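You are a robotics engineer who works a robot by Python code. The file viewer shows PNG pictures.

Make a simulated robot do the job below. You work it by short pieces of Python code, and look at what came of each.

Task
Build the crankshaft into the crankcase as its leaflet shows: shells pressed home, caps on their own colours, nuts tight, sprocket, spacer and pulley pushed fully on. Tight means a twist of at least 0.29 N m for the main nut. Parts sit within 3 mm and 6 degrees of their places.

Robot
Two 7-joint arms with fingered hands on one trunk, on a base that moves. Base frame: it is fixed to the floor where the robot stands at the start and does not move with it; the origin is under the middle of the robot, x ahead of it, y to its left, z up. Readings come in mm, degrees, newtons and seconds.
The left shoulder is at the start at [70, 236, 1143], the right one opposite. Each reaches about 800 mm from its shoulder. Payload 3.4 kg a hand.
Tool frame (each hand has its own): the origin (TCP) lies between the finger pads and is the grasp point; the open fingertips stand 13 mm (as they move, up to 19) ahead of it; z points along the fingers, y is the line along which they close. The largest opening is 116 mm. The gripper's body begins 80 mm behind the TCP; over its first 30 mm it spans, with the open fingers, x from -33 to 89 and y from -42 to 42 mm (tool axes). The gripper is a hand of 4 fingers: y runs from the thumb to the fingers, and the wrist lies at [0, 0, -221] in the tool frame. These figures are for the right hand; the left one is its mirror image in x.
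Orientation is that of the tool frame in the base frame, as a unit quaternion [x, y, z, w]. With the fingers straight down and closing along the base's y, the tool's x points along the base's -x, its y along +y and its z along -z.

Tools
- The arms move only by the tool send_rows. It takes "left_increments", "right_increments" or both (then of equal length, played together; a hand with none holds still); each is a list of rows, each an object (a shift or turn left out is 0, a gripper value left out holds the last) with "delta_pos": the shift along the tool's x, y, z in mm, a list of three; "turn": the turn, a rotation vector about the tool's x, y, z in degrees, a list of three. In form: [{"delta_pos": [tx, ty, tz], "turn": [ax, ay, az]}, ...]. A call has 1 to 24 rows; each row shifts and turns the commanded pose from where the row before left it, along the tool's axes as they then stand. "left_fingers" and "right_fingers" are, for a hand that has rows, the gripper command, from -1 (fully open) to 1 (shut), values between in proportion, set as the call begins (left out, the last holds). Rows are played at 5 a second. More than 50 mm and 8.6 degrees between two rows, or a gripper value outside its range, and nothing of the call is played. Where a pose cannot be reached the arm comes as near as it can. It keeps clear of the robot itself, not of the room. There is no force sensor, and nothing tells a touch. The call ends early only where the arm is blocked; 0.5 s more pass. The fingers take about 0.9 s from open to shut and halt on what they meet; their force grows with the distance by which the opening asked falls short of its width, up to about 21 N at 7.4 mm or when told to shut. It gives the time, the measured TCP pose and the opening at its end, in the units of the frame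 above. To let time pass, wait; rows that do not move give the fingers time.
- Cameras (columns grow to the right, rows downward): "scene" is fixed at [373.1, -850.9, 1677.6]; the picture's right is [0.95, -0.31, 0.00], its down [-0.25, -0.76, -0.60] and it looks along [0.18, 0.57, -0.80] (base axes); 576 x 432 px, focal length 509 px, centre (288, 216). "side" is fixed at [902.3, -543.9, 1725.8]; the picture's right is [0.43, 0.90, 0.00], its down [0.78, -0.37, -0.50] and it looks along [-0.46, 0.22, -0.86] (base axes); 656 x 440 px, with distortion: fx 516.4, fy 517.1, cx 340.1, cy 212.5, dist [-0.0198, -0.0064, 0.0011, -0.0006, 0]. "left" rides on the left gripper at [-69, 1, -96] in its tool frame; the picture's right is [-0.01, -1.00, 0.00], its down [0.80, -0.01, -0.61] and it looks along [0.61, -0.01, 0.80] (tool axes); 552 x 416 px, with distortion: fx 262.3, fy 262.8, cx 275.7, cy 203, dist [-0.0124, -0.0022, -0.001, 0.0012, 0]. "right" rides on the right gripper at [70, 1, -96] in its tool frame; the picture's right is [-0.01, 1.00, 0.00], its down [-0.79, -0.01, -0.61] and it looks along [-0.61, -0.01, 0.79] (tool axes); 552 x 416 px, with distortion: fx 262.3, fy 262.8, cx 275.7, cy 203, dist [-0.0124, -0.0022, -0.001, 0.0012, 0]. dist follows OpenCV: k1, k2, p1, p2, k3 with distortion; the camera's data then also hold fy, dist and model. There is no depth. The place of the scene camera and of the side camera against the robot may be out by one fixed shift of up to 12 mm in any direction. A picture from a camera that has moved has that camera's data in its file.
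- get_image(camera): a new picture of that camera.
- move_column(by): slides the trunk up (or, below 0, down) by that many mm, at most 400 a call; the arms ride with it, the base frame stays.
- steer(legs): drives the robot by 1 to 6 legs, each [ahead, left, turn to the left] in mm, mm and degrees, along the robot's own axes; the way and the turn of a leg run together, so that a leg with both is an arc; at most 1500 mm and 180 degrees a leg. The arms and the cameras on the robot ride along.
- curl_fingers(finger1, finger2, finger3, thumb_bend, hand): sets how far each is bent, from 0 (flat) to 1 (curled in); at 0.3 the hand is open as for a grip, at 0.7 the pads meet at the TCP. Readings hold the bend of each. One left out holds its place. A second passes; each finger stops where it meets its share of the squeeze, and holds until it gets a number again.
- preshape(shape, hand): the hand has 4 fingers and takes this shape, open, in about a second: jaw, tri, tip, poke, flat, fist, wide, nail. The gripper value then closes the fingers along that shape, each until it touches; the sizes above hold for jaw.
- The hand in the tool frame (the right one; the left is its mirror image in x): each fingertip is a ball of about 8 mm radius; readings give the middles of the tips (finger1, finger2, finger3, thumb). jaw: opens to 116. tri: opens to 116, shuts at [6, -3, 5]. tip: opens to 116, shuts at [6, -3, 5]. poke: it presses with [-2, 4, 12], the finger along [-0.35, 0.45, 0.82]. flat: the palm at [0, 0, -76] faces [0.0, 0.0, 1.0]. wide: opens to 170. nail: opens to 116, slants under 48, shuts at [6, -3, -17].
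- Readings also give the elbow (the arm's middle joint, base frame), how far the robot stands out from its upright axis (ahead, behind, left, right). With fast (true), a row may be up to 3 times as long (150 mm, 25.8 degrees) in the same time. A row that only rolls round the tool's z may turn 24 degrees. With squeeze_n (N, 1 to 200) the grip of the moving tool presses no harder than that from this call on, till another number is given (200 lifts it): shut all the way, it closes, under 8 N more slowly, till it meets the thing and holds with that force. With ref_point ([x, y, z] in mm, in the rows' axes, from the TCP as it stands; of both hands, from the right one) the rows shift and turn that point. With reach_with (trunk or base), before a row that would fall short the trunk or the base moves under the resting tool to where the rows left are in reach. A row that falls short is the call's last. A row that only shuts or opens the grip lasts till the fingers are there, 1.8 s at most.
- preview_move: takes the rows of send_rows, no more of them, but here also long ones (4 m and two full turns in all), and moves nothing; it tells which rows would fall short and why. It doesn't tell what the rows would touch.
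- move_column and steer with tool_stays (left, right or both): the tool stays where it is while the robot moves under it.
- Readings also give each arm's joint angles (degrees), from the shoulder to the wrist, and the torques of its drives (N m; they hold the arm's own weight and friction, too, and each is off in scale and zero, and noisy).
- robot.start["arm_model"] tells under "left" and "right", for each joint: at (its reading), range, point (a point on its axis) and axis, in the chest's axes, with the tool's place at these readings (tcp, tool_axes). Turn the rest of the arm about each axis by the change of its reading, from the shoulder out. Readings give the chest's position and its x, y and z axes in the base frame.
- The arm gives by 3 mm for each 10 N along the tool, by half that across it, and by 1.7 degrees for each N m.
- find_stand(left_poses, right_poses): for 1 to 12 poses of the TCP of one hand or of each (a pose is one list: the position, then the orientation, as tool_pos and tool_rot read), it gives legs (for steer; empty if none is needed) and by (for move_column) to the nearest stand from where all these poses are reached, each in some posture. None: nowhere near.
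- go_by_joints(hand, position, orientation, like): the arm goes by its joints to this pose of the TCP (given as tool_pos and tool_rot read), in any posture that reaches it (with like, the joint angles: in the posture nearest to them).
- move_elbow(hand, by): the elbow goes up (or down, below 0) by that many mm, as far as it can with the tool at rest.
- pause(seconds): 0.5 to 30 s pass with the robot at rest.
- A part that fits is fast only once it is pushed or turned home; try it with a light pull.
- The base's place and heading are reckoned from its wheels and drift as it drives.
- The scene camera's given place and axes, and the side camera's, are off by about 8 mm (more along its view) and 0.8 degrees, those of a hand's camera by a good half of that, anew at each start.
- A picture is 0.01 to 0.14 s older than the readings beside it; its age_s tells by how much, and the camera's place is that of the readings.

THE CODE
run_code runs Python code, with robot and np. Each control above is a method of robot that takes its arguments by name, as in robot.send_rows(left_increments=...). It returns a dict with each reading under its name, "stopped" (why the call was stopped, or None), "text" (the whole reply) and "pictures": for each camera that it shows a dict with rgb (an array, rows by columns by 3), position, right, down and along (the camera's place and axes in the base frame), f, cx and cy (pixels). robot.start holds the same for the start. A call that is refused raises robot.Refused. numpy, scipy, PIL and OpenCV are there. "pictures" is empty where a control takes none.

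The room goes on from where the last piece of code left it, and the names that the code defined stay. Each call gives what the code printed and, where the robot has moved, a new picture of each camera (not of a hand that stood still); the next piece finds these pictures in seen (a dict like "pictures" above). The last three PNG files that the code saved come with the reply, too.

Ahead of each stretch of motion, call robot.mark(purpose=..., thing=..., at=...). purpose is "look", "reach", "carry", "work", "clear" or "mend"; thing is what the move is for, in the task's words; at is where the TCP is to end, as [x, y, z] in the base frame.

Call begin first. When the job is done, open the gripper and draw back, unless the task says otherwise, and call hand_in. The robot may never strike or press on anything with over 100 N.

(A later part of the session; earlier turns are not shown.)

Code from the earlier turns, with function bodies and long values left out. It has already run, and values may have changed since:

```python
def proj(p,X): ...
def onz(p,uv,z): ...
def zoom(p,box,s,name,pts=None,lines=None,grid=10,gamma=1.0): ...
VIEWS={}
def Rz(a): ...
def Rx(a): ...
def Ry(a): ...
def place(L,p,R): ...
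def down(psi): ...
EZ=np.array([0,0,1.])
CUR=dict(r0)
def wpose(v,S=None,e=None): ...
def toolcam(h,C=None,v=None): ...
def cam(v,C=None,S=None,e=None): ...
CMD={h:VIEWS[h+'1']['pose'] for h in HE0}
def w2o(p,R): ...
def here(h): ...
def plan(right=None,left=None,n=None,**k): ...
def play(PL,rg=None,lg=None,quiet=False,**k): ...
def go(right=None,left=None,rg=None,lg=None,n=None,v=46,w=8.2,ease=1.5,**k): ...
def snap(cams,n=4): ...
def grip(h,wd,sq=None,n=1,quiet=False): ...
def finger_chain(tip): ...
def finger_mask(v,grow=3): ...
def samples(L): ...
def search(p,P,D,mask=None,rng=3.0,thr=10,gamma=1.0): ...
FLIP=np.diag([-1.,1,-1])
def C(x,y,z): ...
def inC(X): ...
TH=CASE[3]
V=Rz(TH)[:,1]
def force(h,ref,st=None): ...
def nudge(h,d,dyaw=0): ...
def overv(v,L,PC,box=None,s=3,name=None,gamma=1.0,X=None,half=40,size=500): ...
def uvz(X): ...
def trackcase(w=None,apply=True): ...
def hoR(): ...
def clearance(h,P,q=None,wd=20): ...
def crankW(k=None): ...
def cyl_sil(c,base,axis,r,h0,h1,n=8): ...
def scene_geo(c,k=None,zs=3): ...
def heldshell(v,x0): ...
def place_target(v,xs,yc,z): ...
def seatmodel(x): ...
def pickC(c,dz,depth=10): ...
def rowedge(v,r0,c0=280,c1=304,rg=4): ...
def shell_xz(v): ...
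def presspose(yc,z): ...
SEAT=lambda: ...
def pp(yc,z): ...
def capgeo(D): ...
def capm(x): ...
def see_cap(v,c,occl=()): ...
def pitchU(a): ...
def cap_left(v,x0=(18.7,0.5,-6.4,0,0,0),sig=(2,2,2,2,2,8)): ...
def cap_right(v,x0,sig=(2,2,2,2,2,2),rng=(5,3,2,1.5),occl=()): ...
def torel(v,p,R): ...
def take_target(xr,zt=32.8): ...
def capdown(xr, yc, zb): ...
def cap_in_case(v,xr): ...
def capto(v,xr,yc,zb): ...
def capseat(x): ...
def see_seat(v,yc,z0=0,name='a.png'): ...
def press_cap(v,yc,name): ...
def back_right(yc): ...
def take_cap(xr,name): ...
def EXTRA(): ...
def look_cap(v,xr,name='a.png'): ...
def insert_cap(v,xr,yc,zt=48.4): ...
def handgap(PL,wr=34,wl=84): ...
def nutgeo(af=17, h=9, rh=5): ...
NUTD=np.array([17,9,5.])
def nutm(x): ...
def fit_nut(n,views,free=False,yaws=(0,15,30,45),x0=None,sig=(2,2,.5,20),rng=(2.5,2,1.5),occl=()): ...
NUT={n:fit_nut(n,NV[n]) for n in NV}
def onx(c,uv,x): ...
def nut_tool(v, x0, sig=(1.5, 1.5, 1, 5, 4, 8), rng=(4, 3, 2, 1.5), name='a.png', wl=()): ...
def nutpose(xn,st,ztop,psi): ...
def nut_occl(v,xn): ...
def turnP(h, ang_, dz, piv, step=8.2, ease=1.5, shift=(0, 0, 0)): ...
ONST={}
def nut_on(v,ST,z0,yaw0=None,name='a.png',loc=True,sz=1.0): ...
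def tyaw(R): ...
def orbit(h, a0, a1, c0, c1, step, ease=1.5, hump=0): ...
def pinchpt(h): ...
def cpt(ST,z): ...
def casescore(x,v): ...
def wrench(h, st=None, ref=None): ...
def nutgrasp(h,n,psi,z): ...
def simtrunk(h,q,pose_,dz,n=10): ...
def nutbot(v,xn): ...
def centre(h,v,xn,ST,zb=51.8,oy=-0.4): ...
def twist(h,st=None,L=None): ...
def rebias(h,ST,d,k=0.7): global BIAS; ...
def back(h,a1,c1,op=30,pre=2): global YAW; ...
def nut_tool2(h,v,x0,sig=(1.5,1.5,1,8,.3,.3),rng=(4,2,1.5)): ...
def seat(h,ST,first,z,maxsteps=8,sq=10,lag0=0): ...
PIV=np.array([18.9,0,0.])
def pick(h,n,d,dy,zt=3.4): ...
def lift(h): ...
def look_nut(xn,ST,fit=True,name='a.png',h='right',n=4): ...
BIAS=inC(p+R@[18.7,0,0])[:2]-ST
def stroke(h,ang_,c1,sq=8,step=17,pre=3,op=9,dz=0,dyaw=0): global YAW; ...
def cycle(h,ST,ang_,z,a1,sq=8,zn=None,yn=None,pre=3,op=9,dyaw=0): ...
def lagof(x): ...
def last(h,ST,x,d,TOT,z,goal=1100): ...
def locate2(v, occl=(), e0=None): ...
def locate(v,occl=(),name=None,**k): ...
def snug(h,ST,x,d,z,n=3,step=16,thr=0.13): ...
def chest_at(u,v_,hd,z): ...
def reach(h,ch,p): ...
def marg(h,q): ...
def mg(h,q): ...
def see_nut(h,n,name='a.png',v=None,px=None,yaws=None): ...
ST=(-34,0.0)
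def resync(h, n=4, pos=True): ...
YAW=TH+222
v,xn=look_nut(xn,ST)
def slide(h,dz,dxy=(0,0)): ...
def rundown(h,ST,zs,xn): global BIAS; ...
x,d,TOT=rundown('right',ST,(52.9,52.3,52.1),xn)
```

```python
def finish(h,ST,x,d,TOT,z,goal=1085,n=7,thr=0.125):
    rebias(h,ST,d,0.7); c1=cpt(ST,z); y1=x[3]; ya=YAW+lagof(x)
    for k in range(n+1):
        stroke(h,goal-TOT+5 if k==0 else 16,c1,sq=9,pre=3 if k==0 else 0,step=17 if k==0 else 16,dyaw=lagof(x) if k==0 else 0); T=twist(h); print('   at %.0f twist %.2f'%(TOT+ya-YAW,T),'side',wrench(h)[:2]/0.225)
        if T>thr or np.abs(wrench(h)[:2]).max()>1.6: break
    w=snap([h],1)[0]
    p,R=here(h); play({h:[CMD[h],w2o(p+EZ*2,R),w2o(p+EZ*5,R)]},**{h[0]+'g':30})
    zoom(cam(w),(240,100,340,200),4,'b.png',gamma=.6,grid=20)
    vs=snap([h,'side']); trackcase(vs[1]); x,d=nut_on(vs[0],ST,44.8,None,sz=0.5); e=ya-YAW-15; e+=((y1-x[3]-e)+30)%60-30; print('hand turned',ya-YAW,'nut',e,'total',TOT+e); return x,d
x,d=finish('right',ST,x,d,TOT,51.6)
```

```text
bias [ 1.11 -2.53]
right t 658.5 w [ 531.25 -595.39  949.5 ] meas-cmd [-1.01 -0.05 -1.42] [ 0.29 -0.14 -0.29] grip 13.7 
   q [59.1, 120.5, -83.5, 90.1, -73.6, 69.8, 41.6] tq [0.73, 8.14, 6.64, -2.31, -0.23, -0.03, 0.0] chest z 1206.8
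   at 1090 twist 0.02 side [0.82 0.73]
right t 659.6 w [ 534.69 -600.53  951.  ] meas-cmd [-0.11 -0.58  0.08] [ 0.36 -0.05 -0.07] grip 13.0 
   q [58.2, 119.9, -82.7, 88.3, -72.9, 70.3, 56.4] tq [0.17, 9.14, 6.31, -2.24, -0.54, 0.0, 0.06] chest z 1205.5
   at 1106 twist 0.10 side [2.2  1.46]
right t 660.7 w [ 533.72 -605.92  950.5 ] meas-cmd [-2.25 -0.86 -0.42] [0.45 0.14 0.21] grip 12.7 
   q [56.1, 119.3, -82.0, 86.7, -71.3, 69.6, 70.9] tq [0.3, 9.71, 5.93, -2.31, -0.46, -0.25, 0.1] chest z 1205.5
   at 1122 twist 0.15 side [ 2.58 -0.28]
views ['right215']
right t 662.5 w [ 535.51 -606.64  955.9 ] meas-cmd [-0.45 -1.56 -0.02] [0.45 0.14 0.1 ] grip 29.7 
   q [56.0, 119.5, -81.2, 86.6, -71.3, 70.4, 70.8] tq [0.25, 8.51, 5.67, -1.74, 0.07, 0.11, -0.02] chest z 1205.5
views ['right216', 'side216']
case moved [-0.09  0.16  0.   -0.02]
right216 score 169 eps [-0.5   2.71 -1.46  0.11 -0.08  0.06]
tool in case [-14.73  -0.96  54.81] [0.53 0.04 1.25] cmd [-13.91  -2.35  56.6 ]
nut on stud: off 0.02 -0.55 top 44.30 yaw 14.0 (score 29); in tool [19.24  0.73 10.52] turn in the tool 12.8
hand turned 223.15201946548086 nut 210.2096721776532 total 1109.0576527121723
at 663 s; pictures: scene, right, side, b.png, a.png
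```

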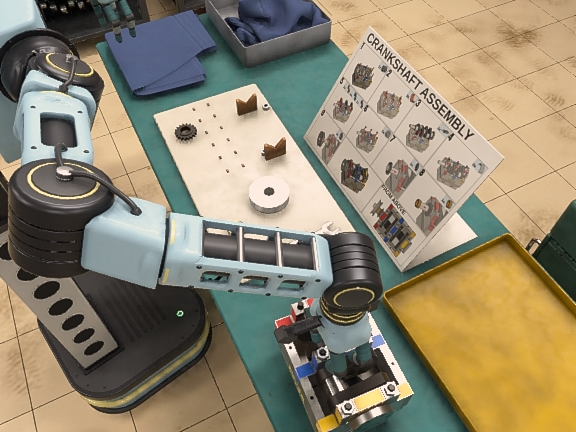

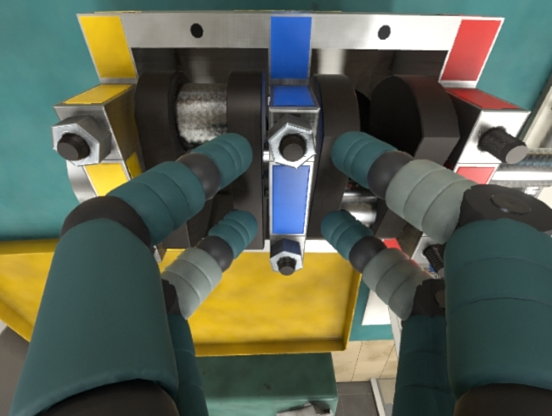

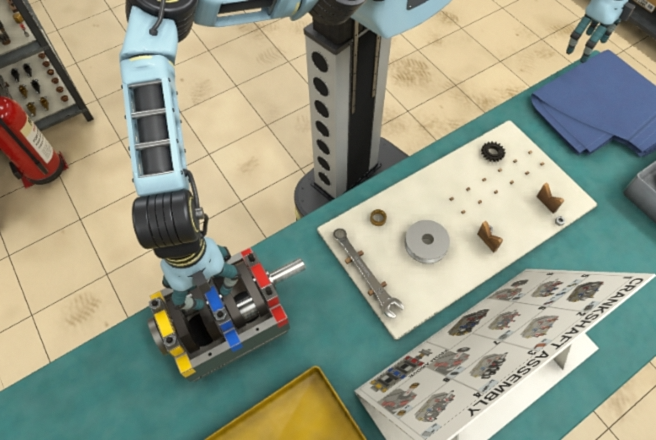

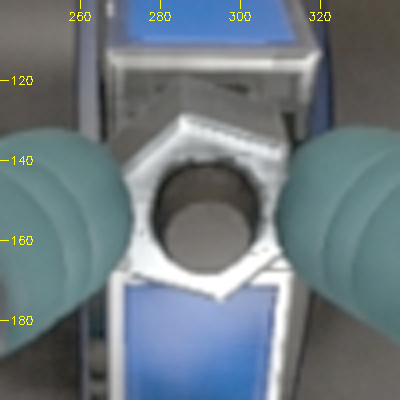

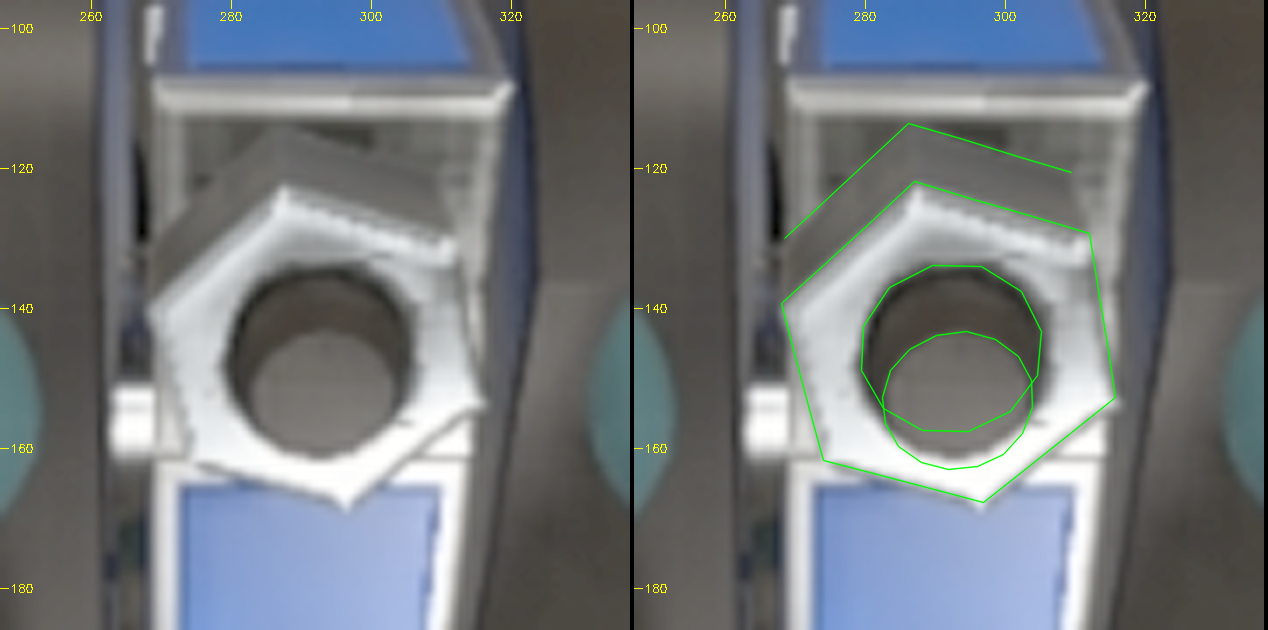

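```python
ONST[ST]=(44.8,14.0); NUT['nut6']=np.array([582,-53,799.5,7.0])
p,R=here('right'); g=nutgrasp('right','nut6',97.4,858); g=(g[0]+22*V,g[1])
wps=[(p+[0,0,14],R,14),(p+[15,25,55],Rz(10)@R),(np.array([590,-330,1000.]),down(60)),(g[0]+[3,-30,55],down(94)),(g[0],g[1],25)]
PL=plan(right=wps); clearance('right',PL['right'])
robot.mark(purpose='reach',thing='fifth main nut',at=[float(x) for x in w2o(*g)[0]])
play(PL,rg=28,squeeze_n=5)
v=snap(['right'])[0]; zoom(cam(v),(180,10,400,170),5,'a.png',gamma=.9,pts=proj(cam(v),NUT['nut6'][None,:3]))
```

```text
right 19 case clearance 76 lowest 925 end q [  56   37  -71   99 -117   92   71] margin J6 17
right t 667.6 w [575.59 -10.9  860.1 ] meas-cmd [-2.53  1.37  2.1 ] [-0.16 -0.01 -0.1 ] grip 28.3 
   q [56.8, 37.2, -71.1, 100.6, -116.2, 92.1, 72.0] tq [11.03, 1.78, 5.47, 2.92, -0.05, -0.04, -0.03] chest z 1205.0
views ['right217']
at 668 s; pictures: scene, right, side, a.png
```

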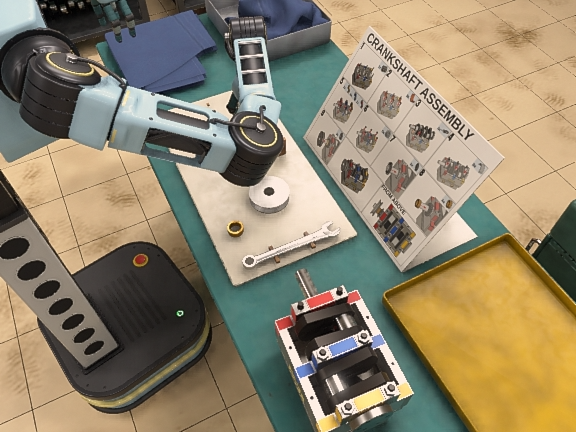

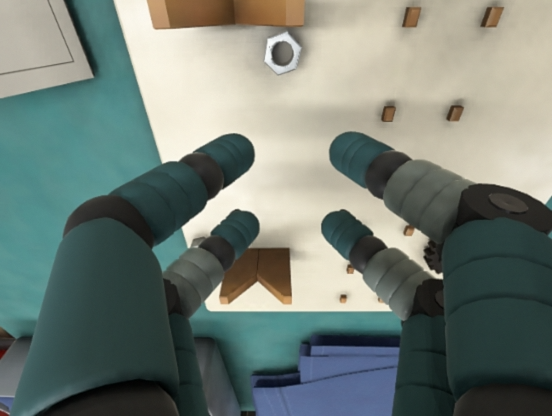

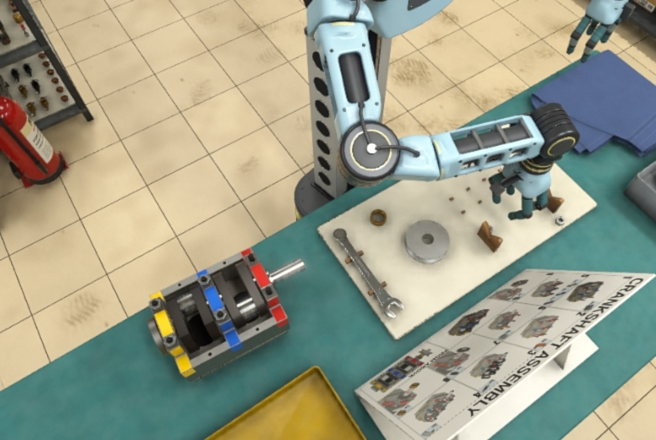

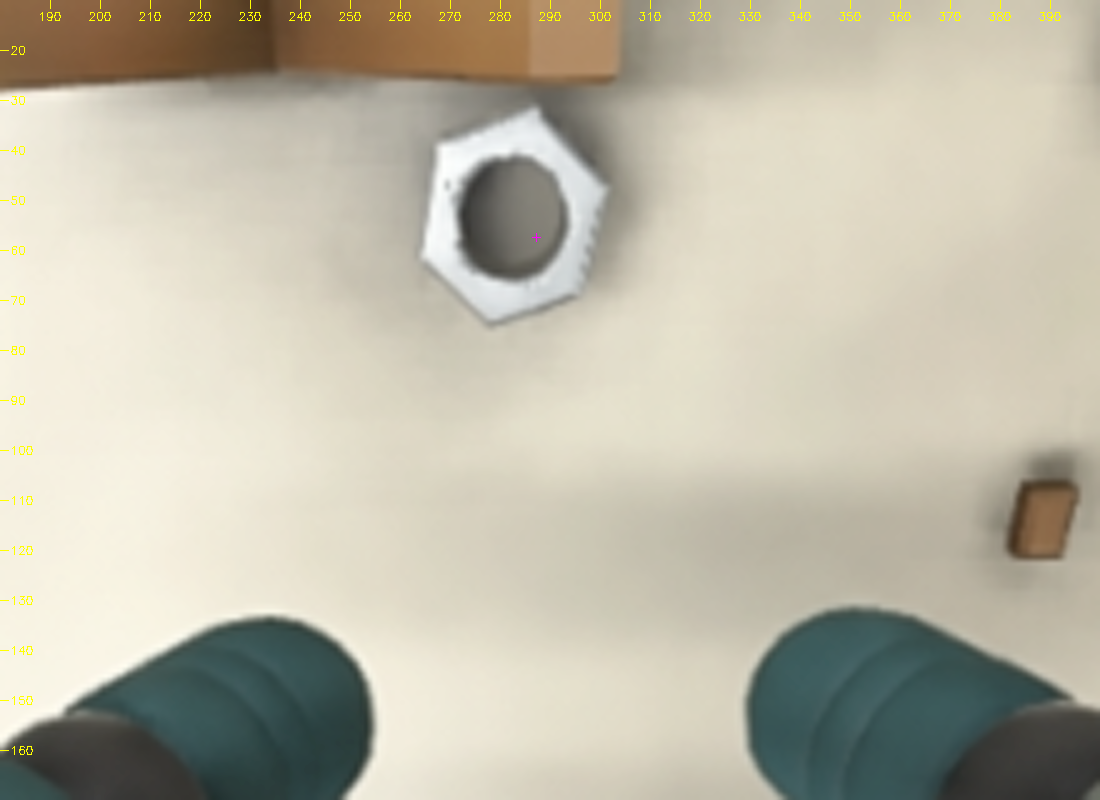

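```python
x,d,dy=see_nut('right','nut6',v='right217',px=(282.8,53.3),yaws=(20,25,30))
c=cam('right217'); B=[uvz(onz(c,np.array(u),835)) for u in ((303.5,26),(286,26.3),(154,29.5))]; print(uvz(x[:3]),B)
print(finger_chain(np.array([19,22,5.])))
```

```text
nut [584.29 -53.53 799.5   23.59] score 21 in tool [43.48 -2.37 60.98] turn -13.7
[ 572.52 -128.34  799.5 ] [array([ 565.83, -142.05,  835.  ]), array([ 571.92, -142.04,  835.  ]), array([ 618.52, -141.86,  835.  ])]
[(array([ 19.,  24., -82.]), 13), (array([ 19.  ,  47.63, -37.93]), 12.5), (array([19.  , 30.71, -9.6 ]), 9.5), (array([19., 22.,  5.]), 8.3)]
at 668 s; pictures: a.png
```

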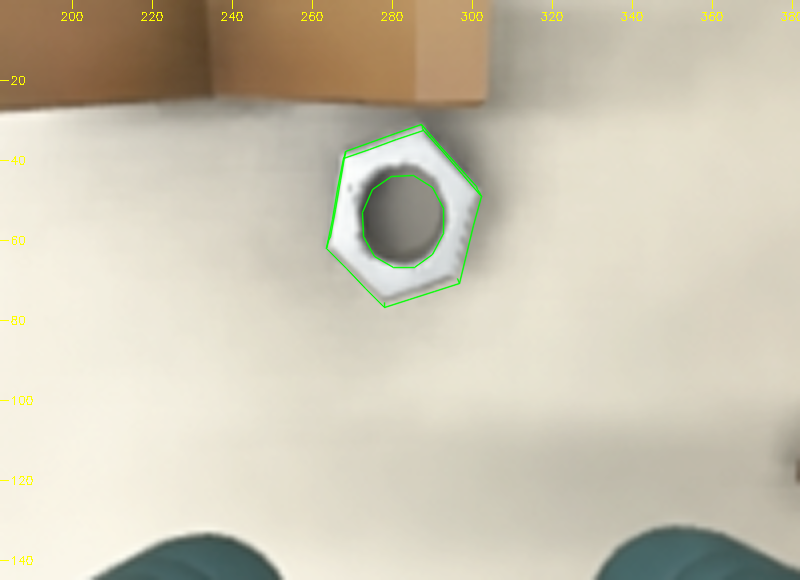

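```python
p,R=here('right'); R2=Rz(1.0)@R; nw=p+R@(d+[0.7,0,0]); t=nw+[0,0,20]-R2@PIV; ref=dict(CUR)
go(right=[(t+5*V+[0,0,22],R2,20),(t+0.5*V,R2,10)]); print(wrench('right')); force('right',ref)
v=snap(['right'])[0]; c=cam(v); L,PC=nutm(x); overv(v,L,PC,box=(190,50,390,220),s=5,name='a.png',gamma=.9)
tp,tR=wpose(v); print(tR.T@(x[:3]-tp))
```

```text
right t 669.4 w [581.96 -36.89 818.1 ] meas-cmd [-1.38 -0.29  1.08] [ 0.17 -0.15 -0.37] grip 28.3 
   q [52.6, 40.9, -72.6, 99.0, -118.6, 85.7, 67.5] tq [10.67, 2.51, 5.39, 2.6, 0.01, -0.02, -0.02] chest z 1205.0
[-0.   -0.02 -0.02]
   push on the world F [ 0.27 -1.71 -0.5 ] M [ 0.37  0.12 -0.01]
views ['right218']
[16.31  1.56 18.95]
at 669 s; pictures: scene, right, side, a.png
```

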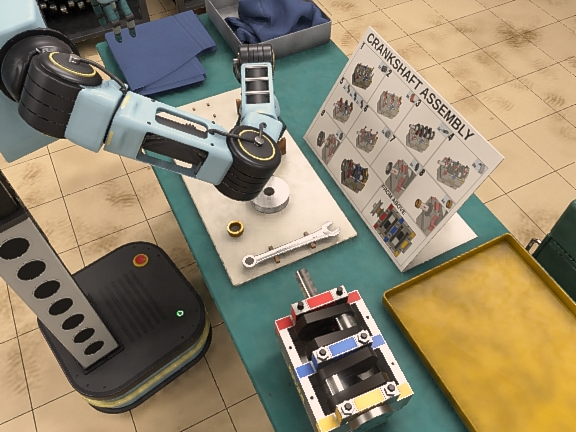

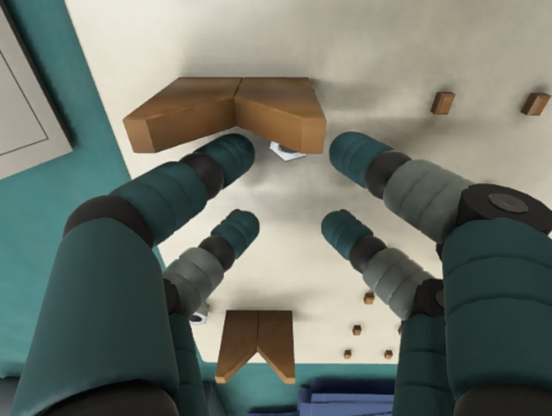

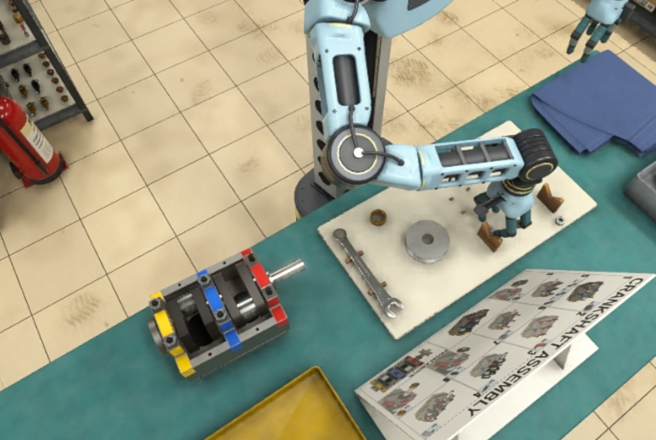

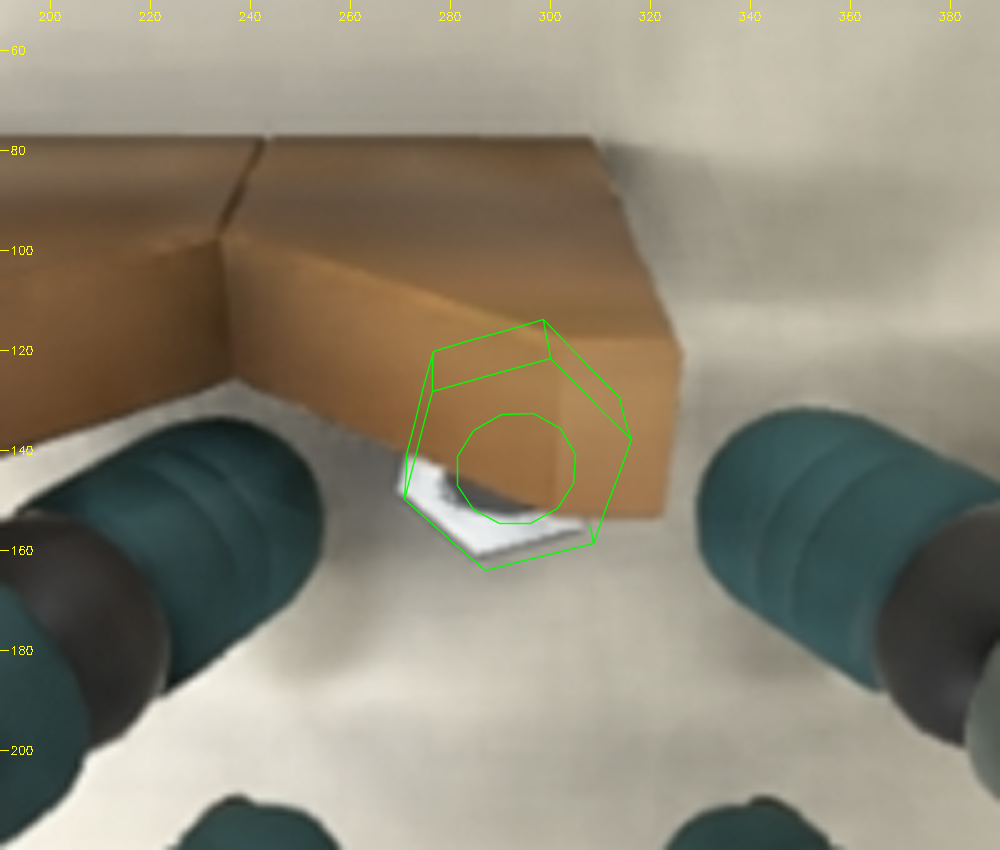

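```python
x[:3]+=tR@[1.4,-0.7,0]
go(right=[nudge('right',[-1.3,0.8,6]),nudge('right',[-1.3,0.8,15.0])+(5,)],v=7); print(wrench('right')); force('right',ref)
v=snap(['right'])[0]; c=cam(v); L,PC=nutm(x); overv(v,L,PC,box=(190,70,390,240),s=5,name='a.png',gamma=.9)
tp,tR=wpose(v); print(tR.T@(x[:3]-tp),CUR['right_fingertips'])
```

```text
right t 670.7 w [580.66 -37.17 804.7 ] meas-cmd [-1.69 -1.74  2.68] [ 0.16  0.01 -0.37] grip 28.3 
   q [51.5, 40.3, -73.4, 97.8, -119.7, 84.1, 67.3] tq [11.31, 2.14, 5.41, 2.54, 0.0, 0.0, -0.04] chest z 1205.0
[-0.   -0.   -0.04]
   push on the world F [ 1.18 -0.18 -0.32] M [0.01 0.31 0.01]
views ['right219']
[18.25 -0.62  5.69] [[18.9, 22.2, 5.6], [-18.8, 22.0, 4.1], [-19.0, -21.8, 4.4], [18.7, -22.2, 4.6]]
at 671 s; pictures: scene, right, side, a.png
```

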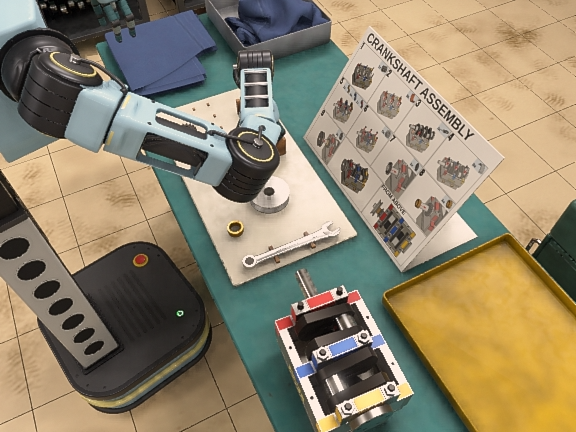

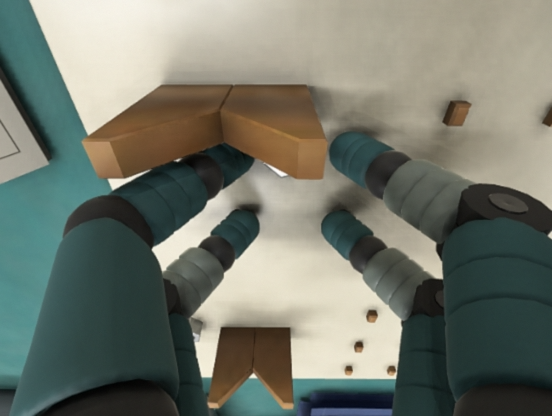

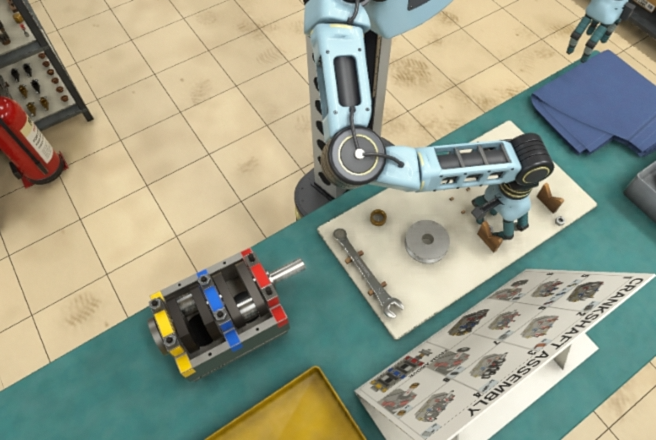

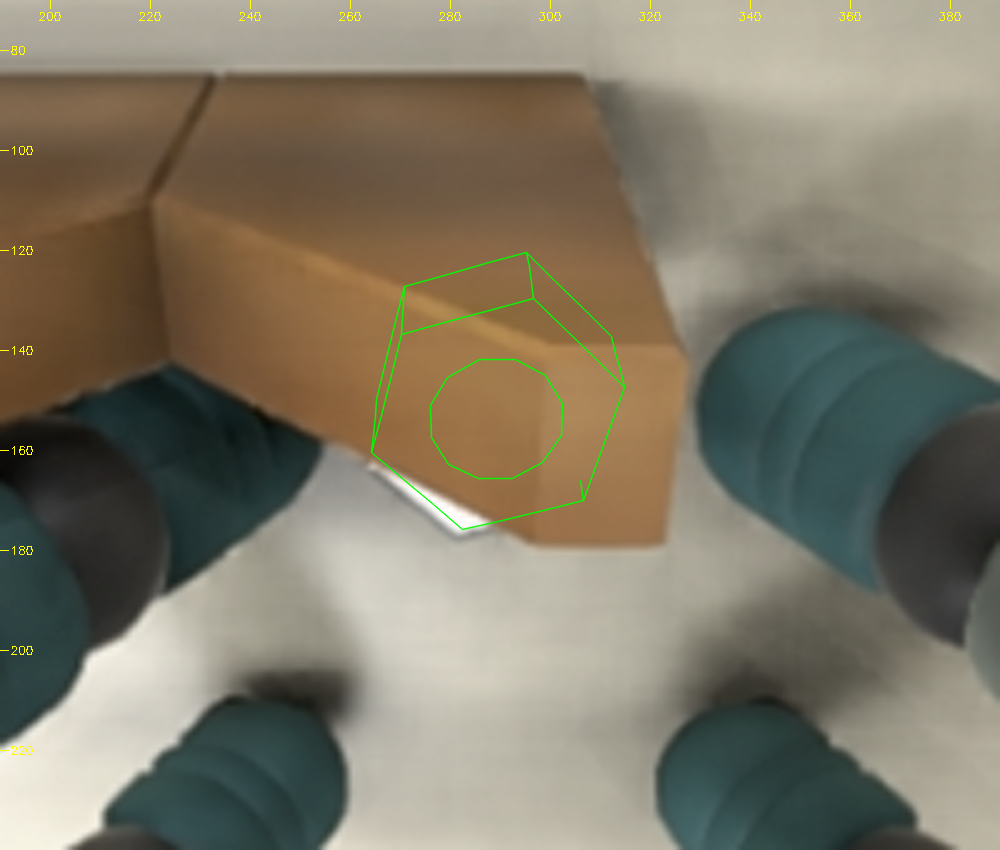

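```python
ST=(-34,84.1)
go(right=[nudge('right',[-1.4,-0.6,2.2])],n=1)
grip('right',7,sq=5,n=2); p,R=here('right')
robot.mark(purpose='carry',thing='fifth main nut',at=[float(x) for x in w2o(C(ST[0],ST[1],66),down(0))[0]])
go(right=[(p+[0,0,16]+2*V,R,8),(p+[0,0,56]+4*V,R,16)]); v=snap(['right'])[0]
def fitheld(h,v,yaws=(0,),x0=(19,0,3.6)):
    best=None; c=toolcam(h,v=v); c['rgb']=VIEWS[v]['pic']['rgb']; L0=nutgeo(*NUTD)[0]; L0=L0[0:18:3]+[L0[18]]; fm=finger_mask(v,1)
    for a in yaws:
        for dx in (-1.5,0,1.5):
            x=nut_tool2(h,v,[x0[0]+dx,x0[1],x0[2],a,0,0],sig=(1.5,1.5,.2,5,1,1),rng=(3,2,1.5)); L=place(L0,x[:3],FLIP@Ry(x[5])@Rx(x[4])@Rz(x[3])); P,D=samples(L)
            i,u,n=search(c,P,D,fm,1.5,8,0.8); sc=np.exp(-(((proj(c,P[i])-u)*n).sum(1)/0.6)**2).sum()
            if best is None or sc>best[0]: best=(sc,x,L)
    sc,x,L=best; u=proj(c,x[None,:3])[0]; print('nut in tool',x,'score %.0f'%sc)
    zoom(c,(u[0]-60,u[1]-55,u[0]+60,u[1]+45),6,'a.png',gamma=.7,grid=20,lines=[proj(c,l) for l in L]); return x
xn=fitheld('right',v,(-15,-7,0))
```

```text
right t 671.6 w [580.76 -36.97 803.5 ] meas-cmd [-1.96 -3.02  3.68] [ 0.01 -0.16 -0.37] grip 28.6 
   q [51.6, 39.8, -73.5, 97.1, -119.8, 84.3, 67.2] tq [10.1, 0.51, 4.21, 2.3, 0.03, -0.67, 0.03] chest z 1203.8
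right t 672.9 w [581.97 -35.99 802.  ] meas-cmd [-0.76 -2.02  2.18] [ 0.11 -0.4  -0.21] grip 17.4 
   q [51.6, 39.8, -73.5, 97.3, -120.1, 84.0, 67.3] tq [9.04, 1.94, 3.65, 2.93, 0.46, 0.07, 0.08] chest z 1204.1
   tips [[18.8, 13.7, 3.4], [-19.2, 11.2, 1.7], [-19.2, -8.6, 2.1], [17.4, -16.5, 4.6]]
right t 674.8 w [582.04 -30.89 858.1 ] meas-cmd [-0.44 -0.91  2.28] [ 0.17 -0.15 -0.21] grip 13.0 
   q [55.7, 40.9, -70.4, 102.2, -115.7, 90.8, 69.2] tq [11.77, 1.33, 5.71, 2.41, 0.09, 0.08, 0.0] chest z 1204.1
views ['right220']
nut in tool [19.35 -0.6   3.61 -7.74 -0.08  0.28] score 11
at 675 s; pictures: scene, right, side, a.png
```

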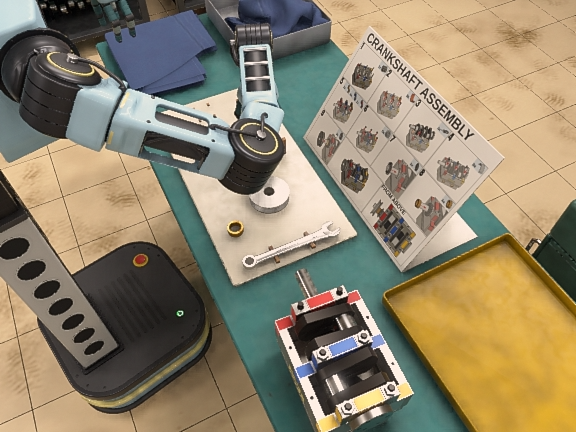

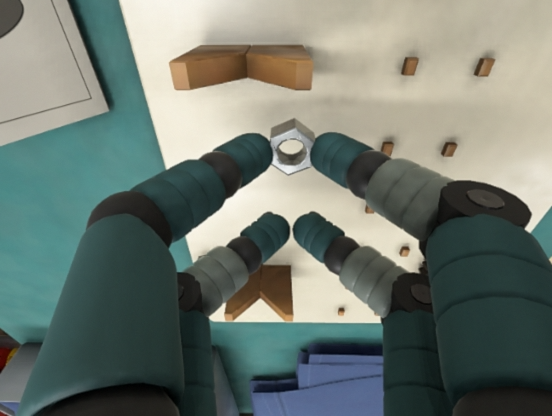

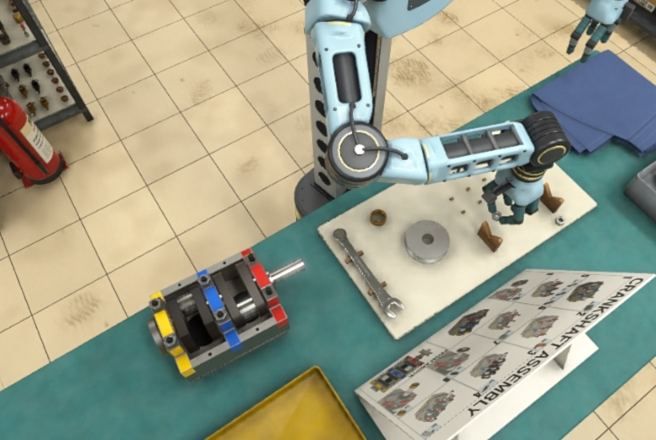

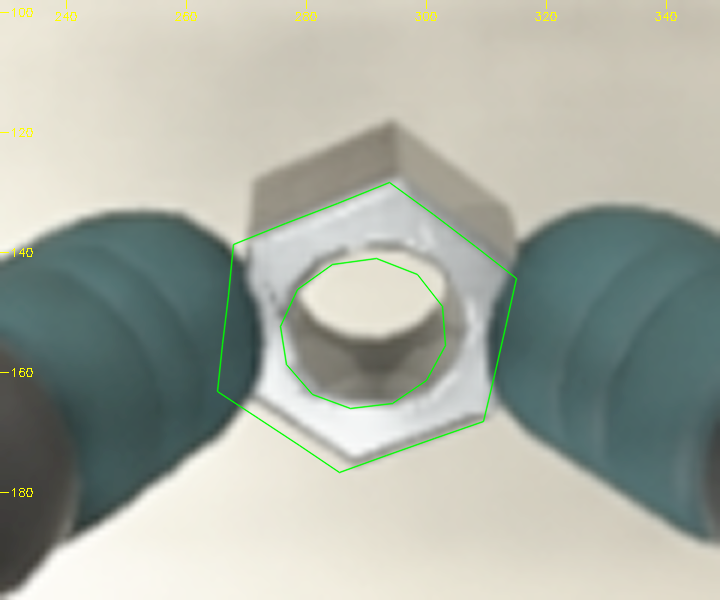

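```python
xn=np.array([19.9,0.3,3.6,-7.5,0,0]); CMD['right']=(CMD['right'][0]+[-1,-0.5,1.0],Rz(-0.2)@CMD['right'][1])
YAW=TH+236
p,R=here('right'); hv=nutpose(xn,(ST[0]+0.5,ST[1]-2.0),63.5,YAW)
wps=[(p+[3,-25,60],down(115)),(np.array([580,-300,1000.]),down(180)),(hv[0]+[15,50,42],down(YAW-20)),(hv[0]+[0,0,12],hv[1]),(hv[0],hv[1],10)]
PL=plan(right=wps,w=10); Q=clearance('right',PL['right'])
robot.mark(purpose='carry',thing='fifth main nut',at=[float(x) for x in PL['right'][-1][0]])
play(PL,fast=True)
v,xn=look_nut(xn,ST)
```

```text
right 18 case clearance 82 lowest 935 end q [  68  129  -85  108  -80   75 -151] margin J2 18
right t 679.0 w [ 502.93 -541.52  964.8 ] meas-cmd [ 2.42 -2.31 -1.62] [ 0.06 -0.1   0.12] grip 12.9 
   q [68.4, 128.4, -85.0, 107.2, -80.5, 74.6, -150.9] tq [-0.35, 5.13, 5.08, -0.22, 0.03, 0.0, -0.02] chest z 1206.1
views ['right221']
nut in tool [19.85  0.36  3.61 -4.86  0.03  0.2 ]
right221 score 99 eps [ 0.66  1.   -0.51 -0.12 -0.09  0.04]
tool in case [-42.16  65.43  65.47] [   0.25   -0.14 -123.83] cmd [-44.88  65.77  67.1 ]
nut bottom off the stud [ 3.27 -2.36 52.6 ]
at 679 s; pictures: scene, right, side, a.png
```

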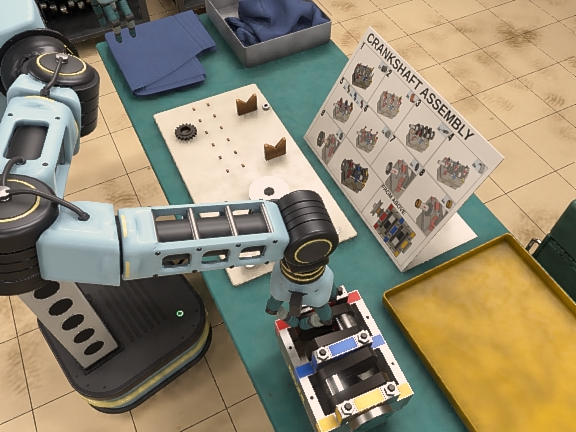

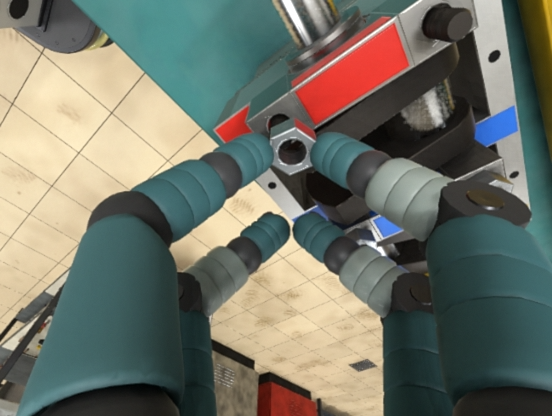

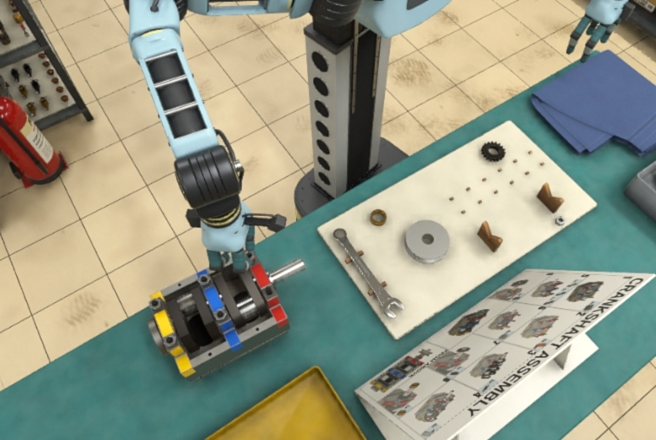

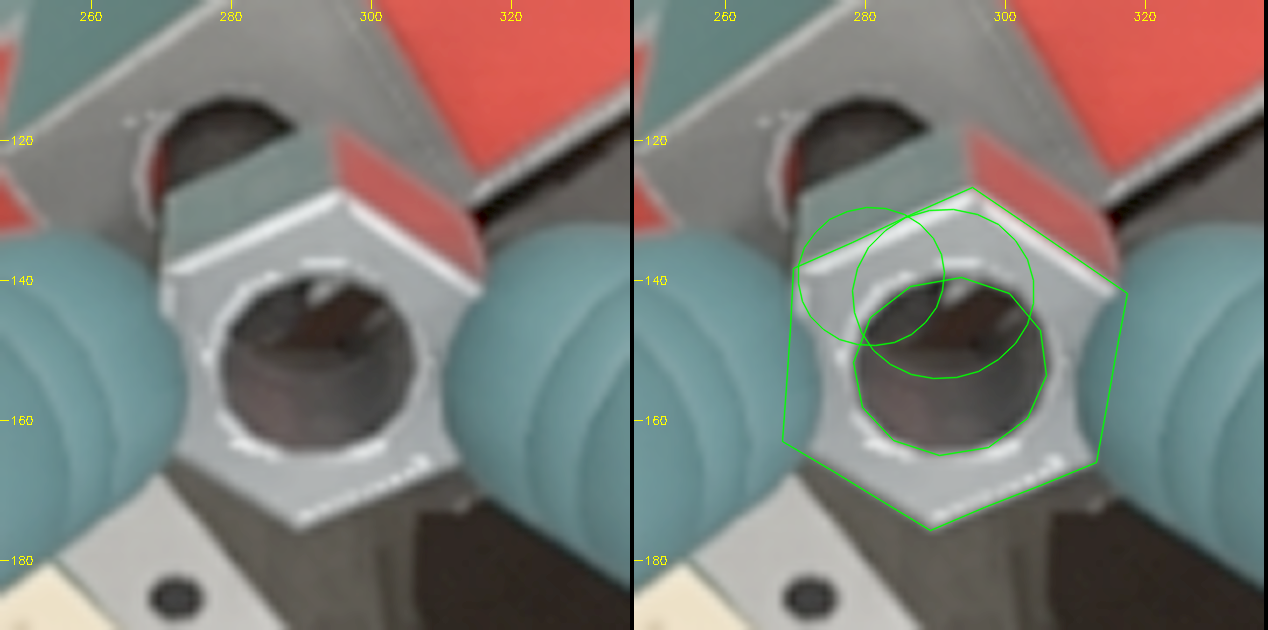

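```python
centre('right',v,xn,ST,zb=52.0,oy=0.2)
v,xn=look_nut(xn,ST)
```

```text
shift [-3.27  2.56 -0.6 ]
right t 680.3 w [ 499.28 -538.17  963.  ] meas-cmd [ 2.18 -1.31 -2.82] [ 0.02 -0.26  0.12] grip 12.9 
   q [68.4, 129.4, -85.3, 108.7, -80.7, 74.0, -150.5] tq [-1.06, 5.29, 5.44, -0.33, 0.05, 0.0, 0.05] chest z 1206.1
views ['right222']
nut in tool [19.99  0.28  3.59 -4.27 -0.02  0.15]
right222 score 98 eps [-0.35  1.43 -0.36 -0.12 -0.15  0.12]
tool in case [-46.45  68.79  63.94] [   0.4    -0.24 -123.74] cmd [-48.15  68.33  66.5 ]
nut bottom off the stud [-1.02  1.17 51.11]
at 680 s; pictures: scene, right, side, a.png
```

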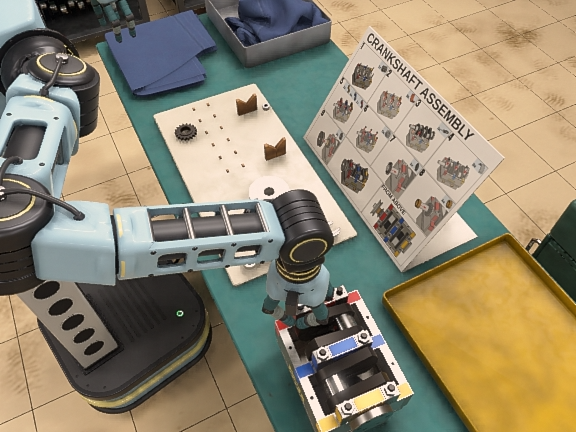

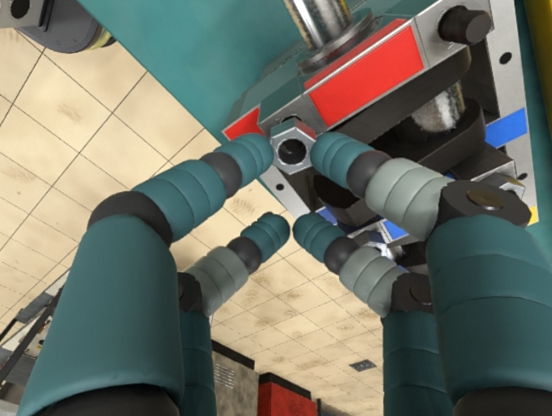

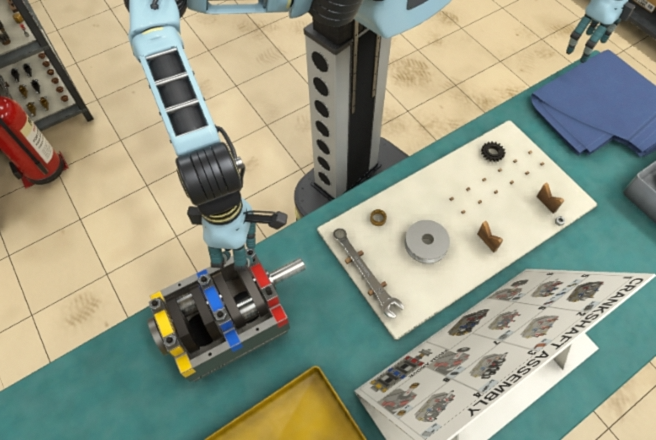

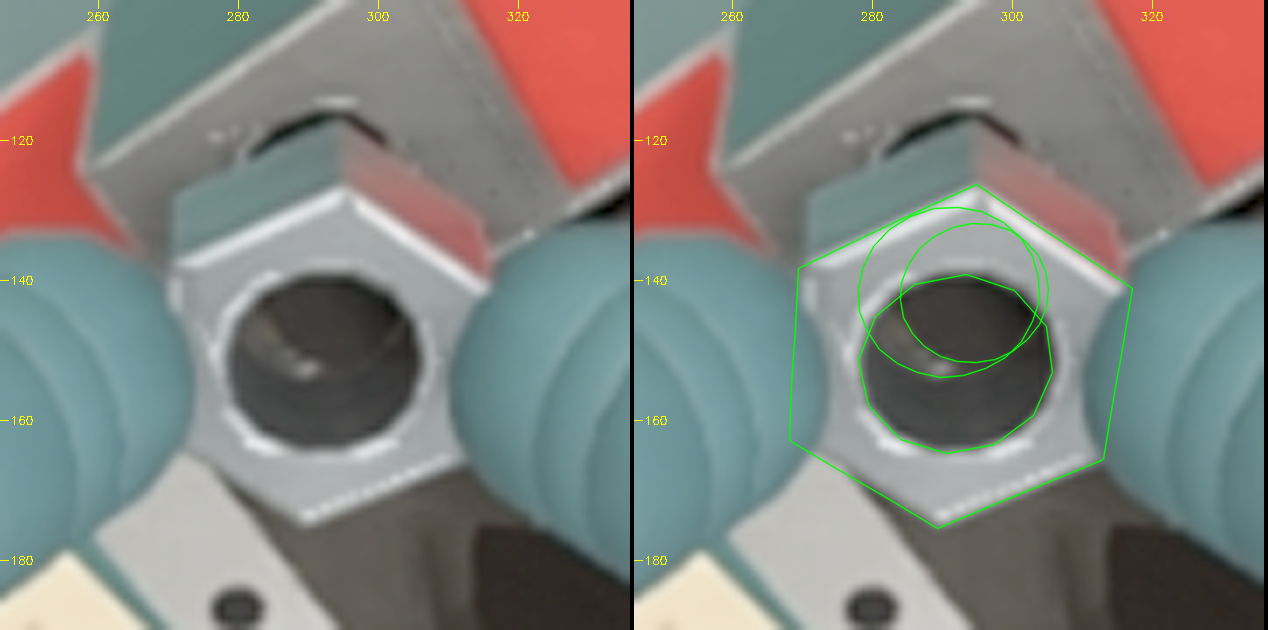

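```python
p,R=here('right'); dd=Rz(TH)@np.array([0.7,-1.5,0])
go(right=[(p+dd,R,3),(p+dd+[0,0,-2.5],R,2.5)],ease=0.6); print(wrench('right'))
v,xn=look_nut(xn,ST)
```

```text
right t 681.3 w [ 498.76 -539.37  961.3 ] meas-cmd [ 0.86 -1.07 -2.02] [ 0.02 -0.26  0.12] grip 12.9 
   q [68.3, 129.2, -85.6, 108.3, -80.7, 73.7, -150.8] tq [-0.77, 4.35, 5.45, -0.71, -0.01, -0.04, 0.04] chest z 1206.1
[-0.05  0.    0.04]
views ['right223']
nut in tool [20.08  0.3   3.66 -3.08 -0.01  0.71]
right223 score 99 eps [-0.8   1.28 -0.43 -0.15 -0.12  0.1 ]
tool in case [-46.55  67.37  62.04] [   0.35   -0.29 -123.76] cmd [-47.45  66.83  64.  ]
nut bottom off the stud [-1.   -0.13 49.12]
at 681 s; pictures: scene, side, a.png
```

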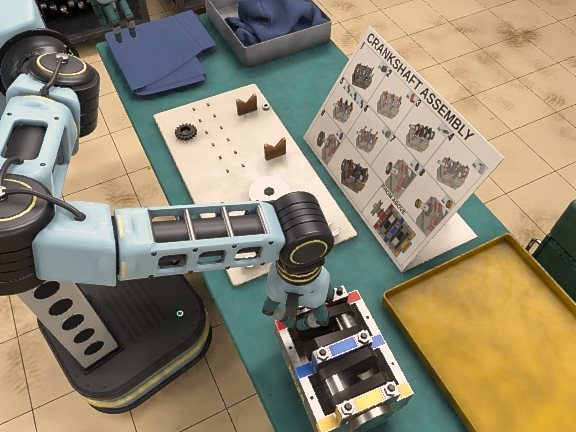

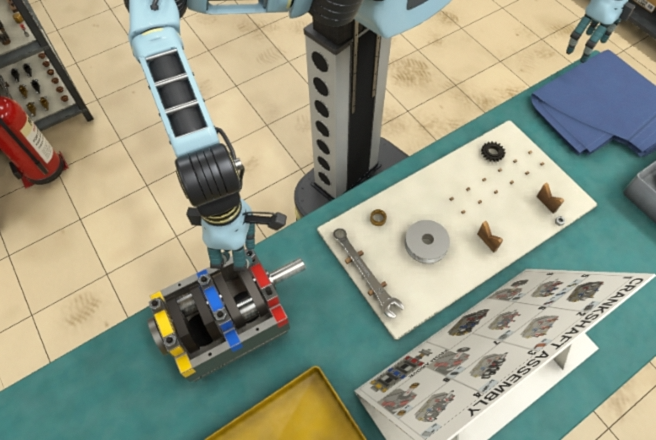

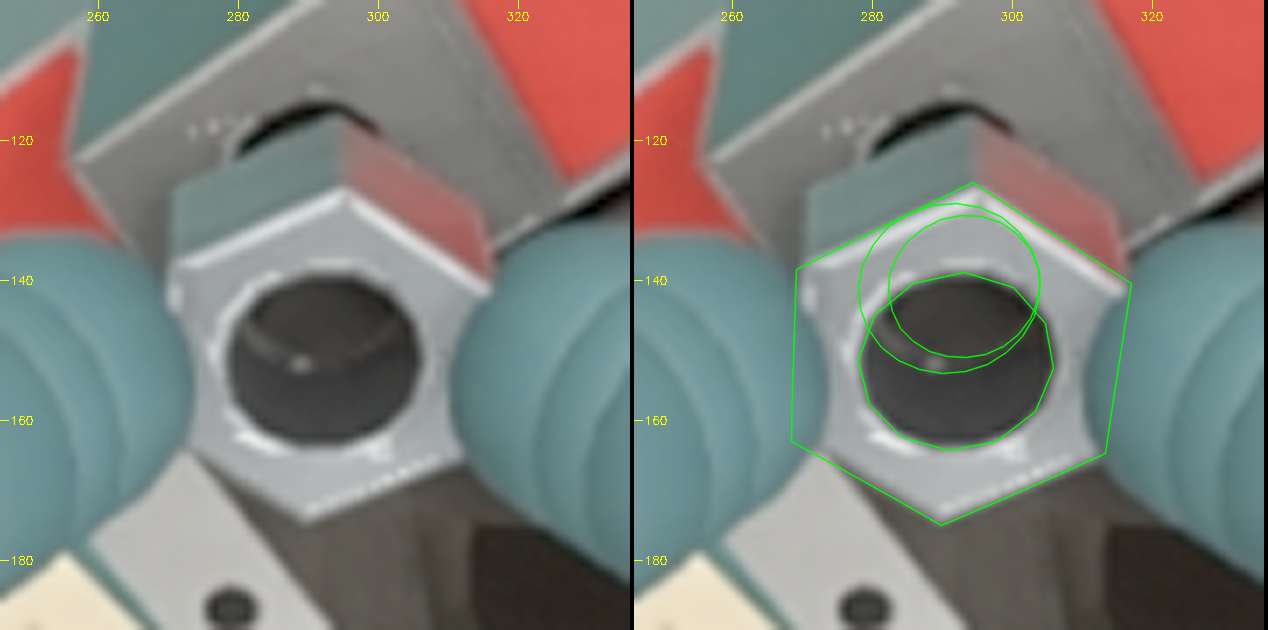

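```python
slide('right',10.6,(0.9,0))
```

```text
right t 682.4 w [ 500.07 -539.08  953.  ] meas-cmd [ 1.27 -0.84  0.28] [ 0.02 -0.26  0.12] grip 12.7 
   q [68.1, 128.7, -86.8, 108.3, -81.1, 72.4, -150.4] tq [-1.03, 3.87, 4.35, -0.18, 0.33, 0.17, -0.04] chest z 1206.2
[ 0.33  0.23 -0.04] [[18.1, 14.2, 4.6], [-19.1, 9.5, 2.0], [-18.6, -6.9, 2.8], [18.4, -13.8, 3.6]]
   push on the world F [-0.95  0.67 -2.44] M [ 0.23 -0.    0.08]
views ['right224']
at 682 s; pictures: scene, right, side, a.png
```

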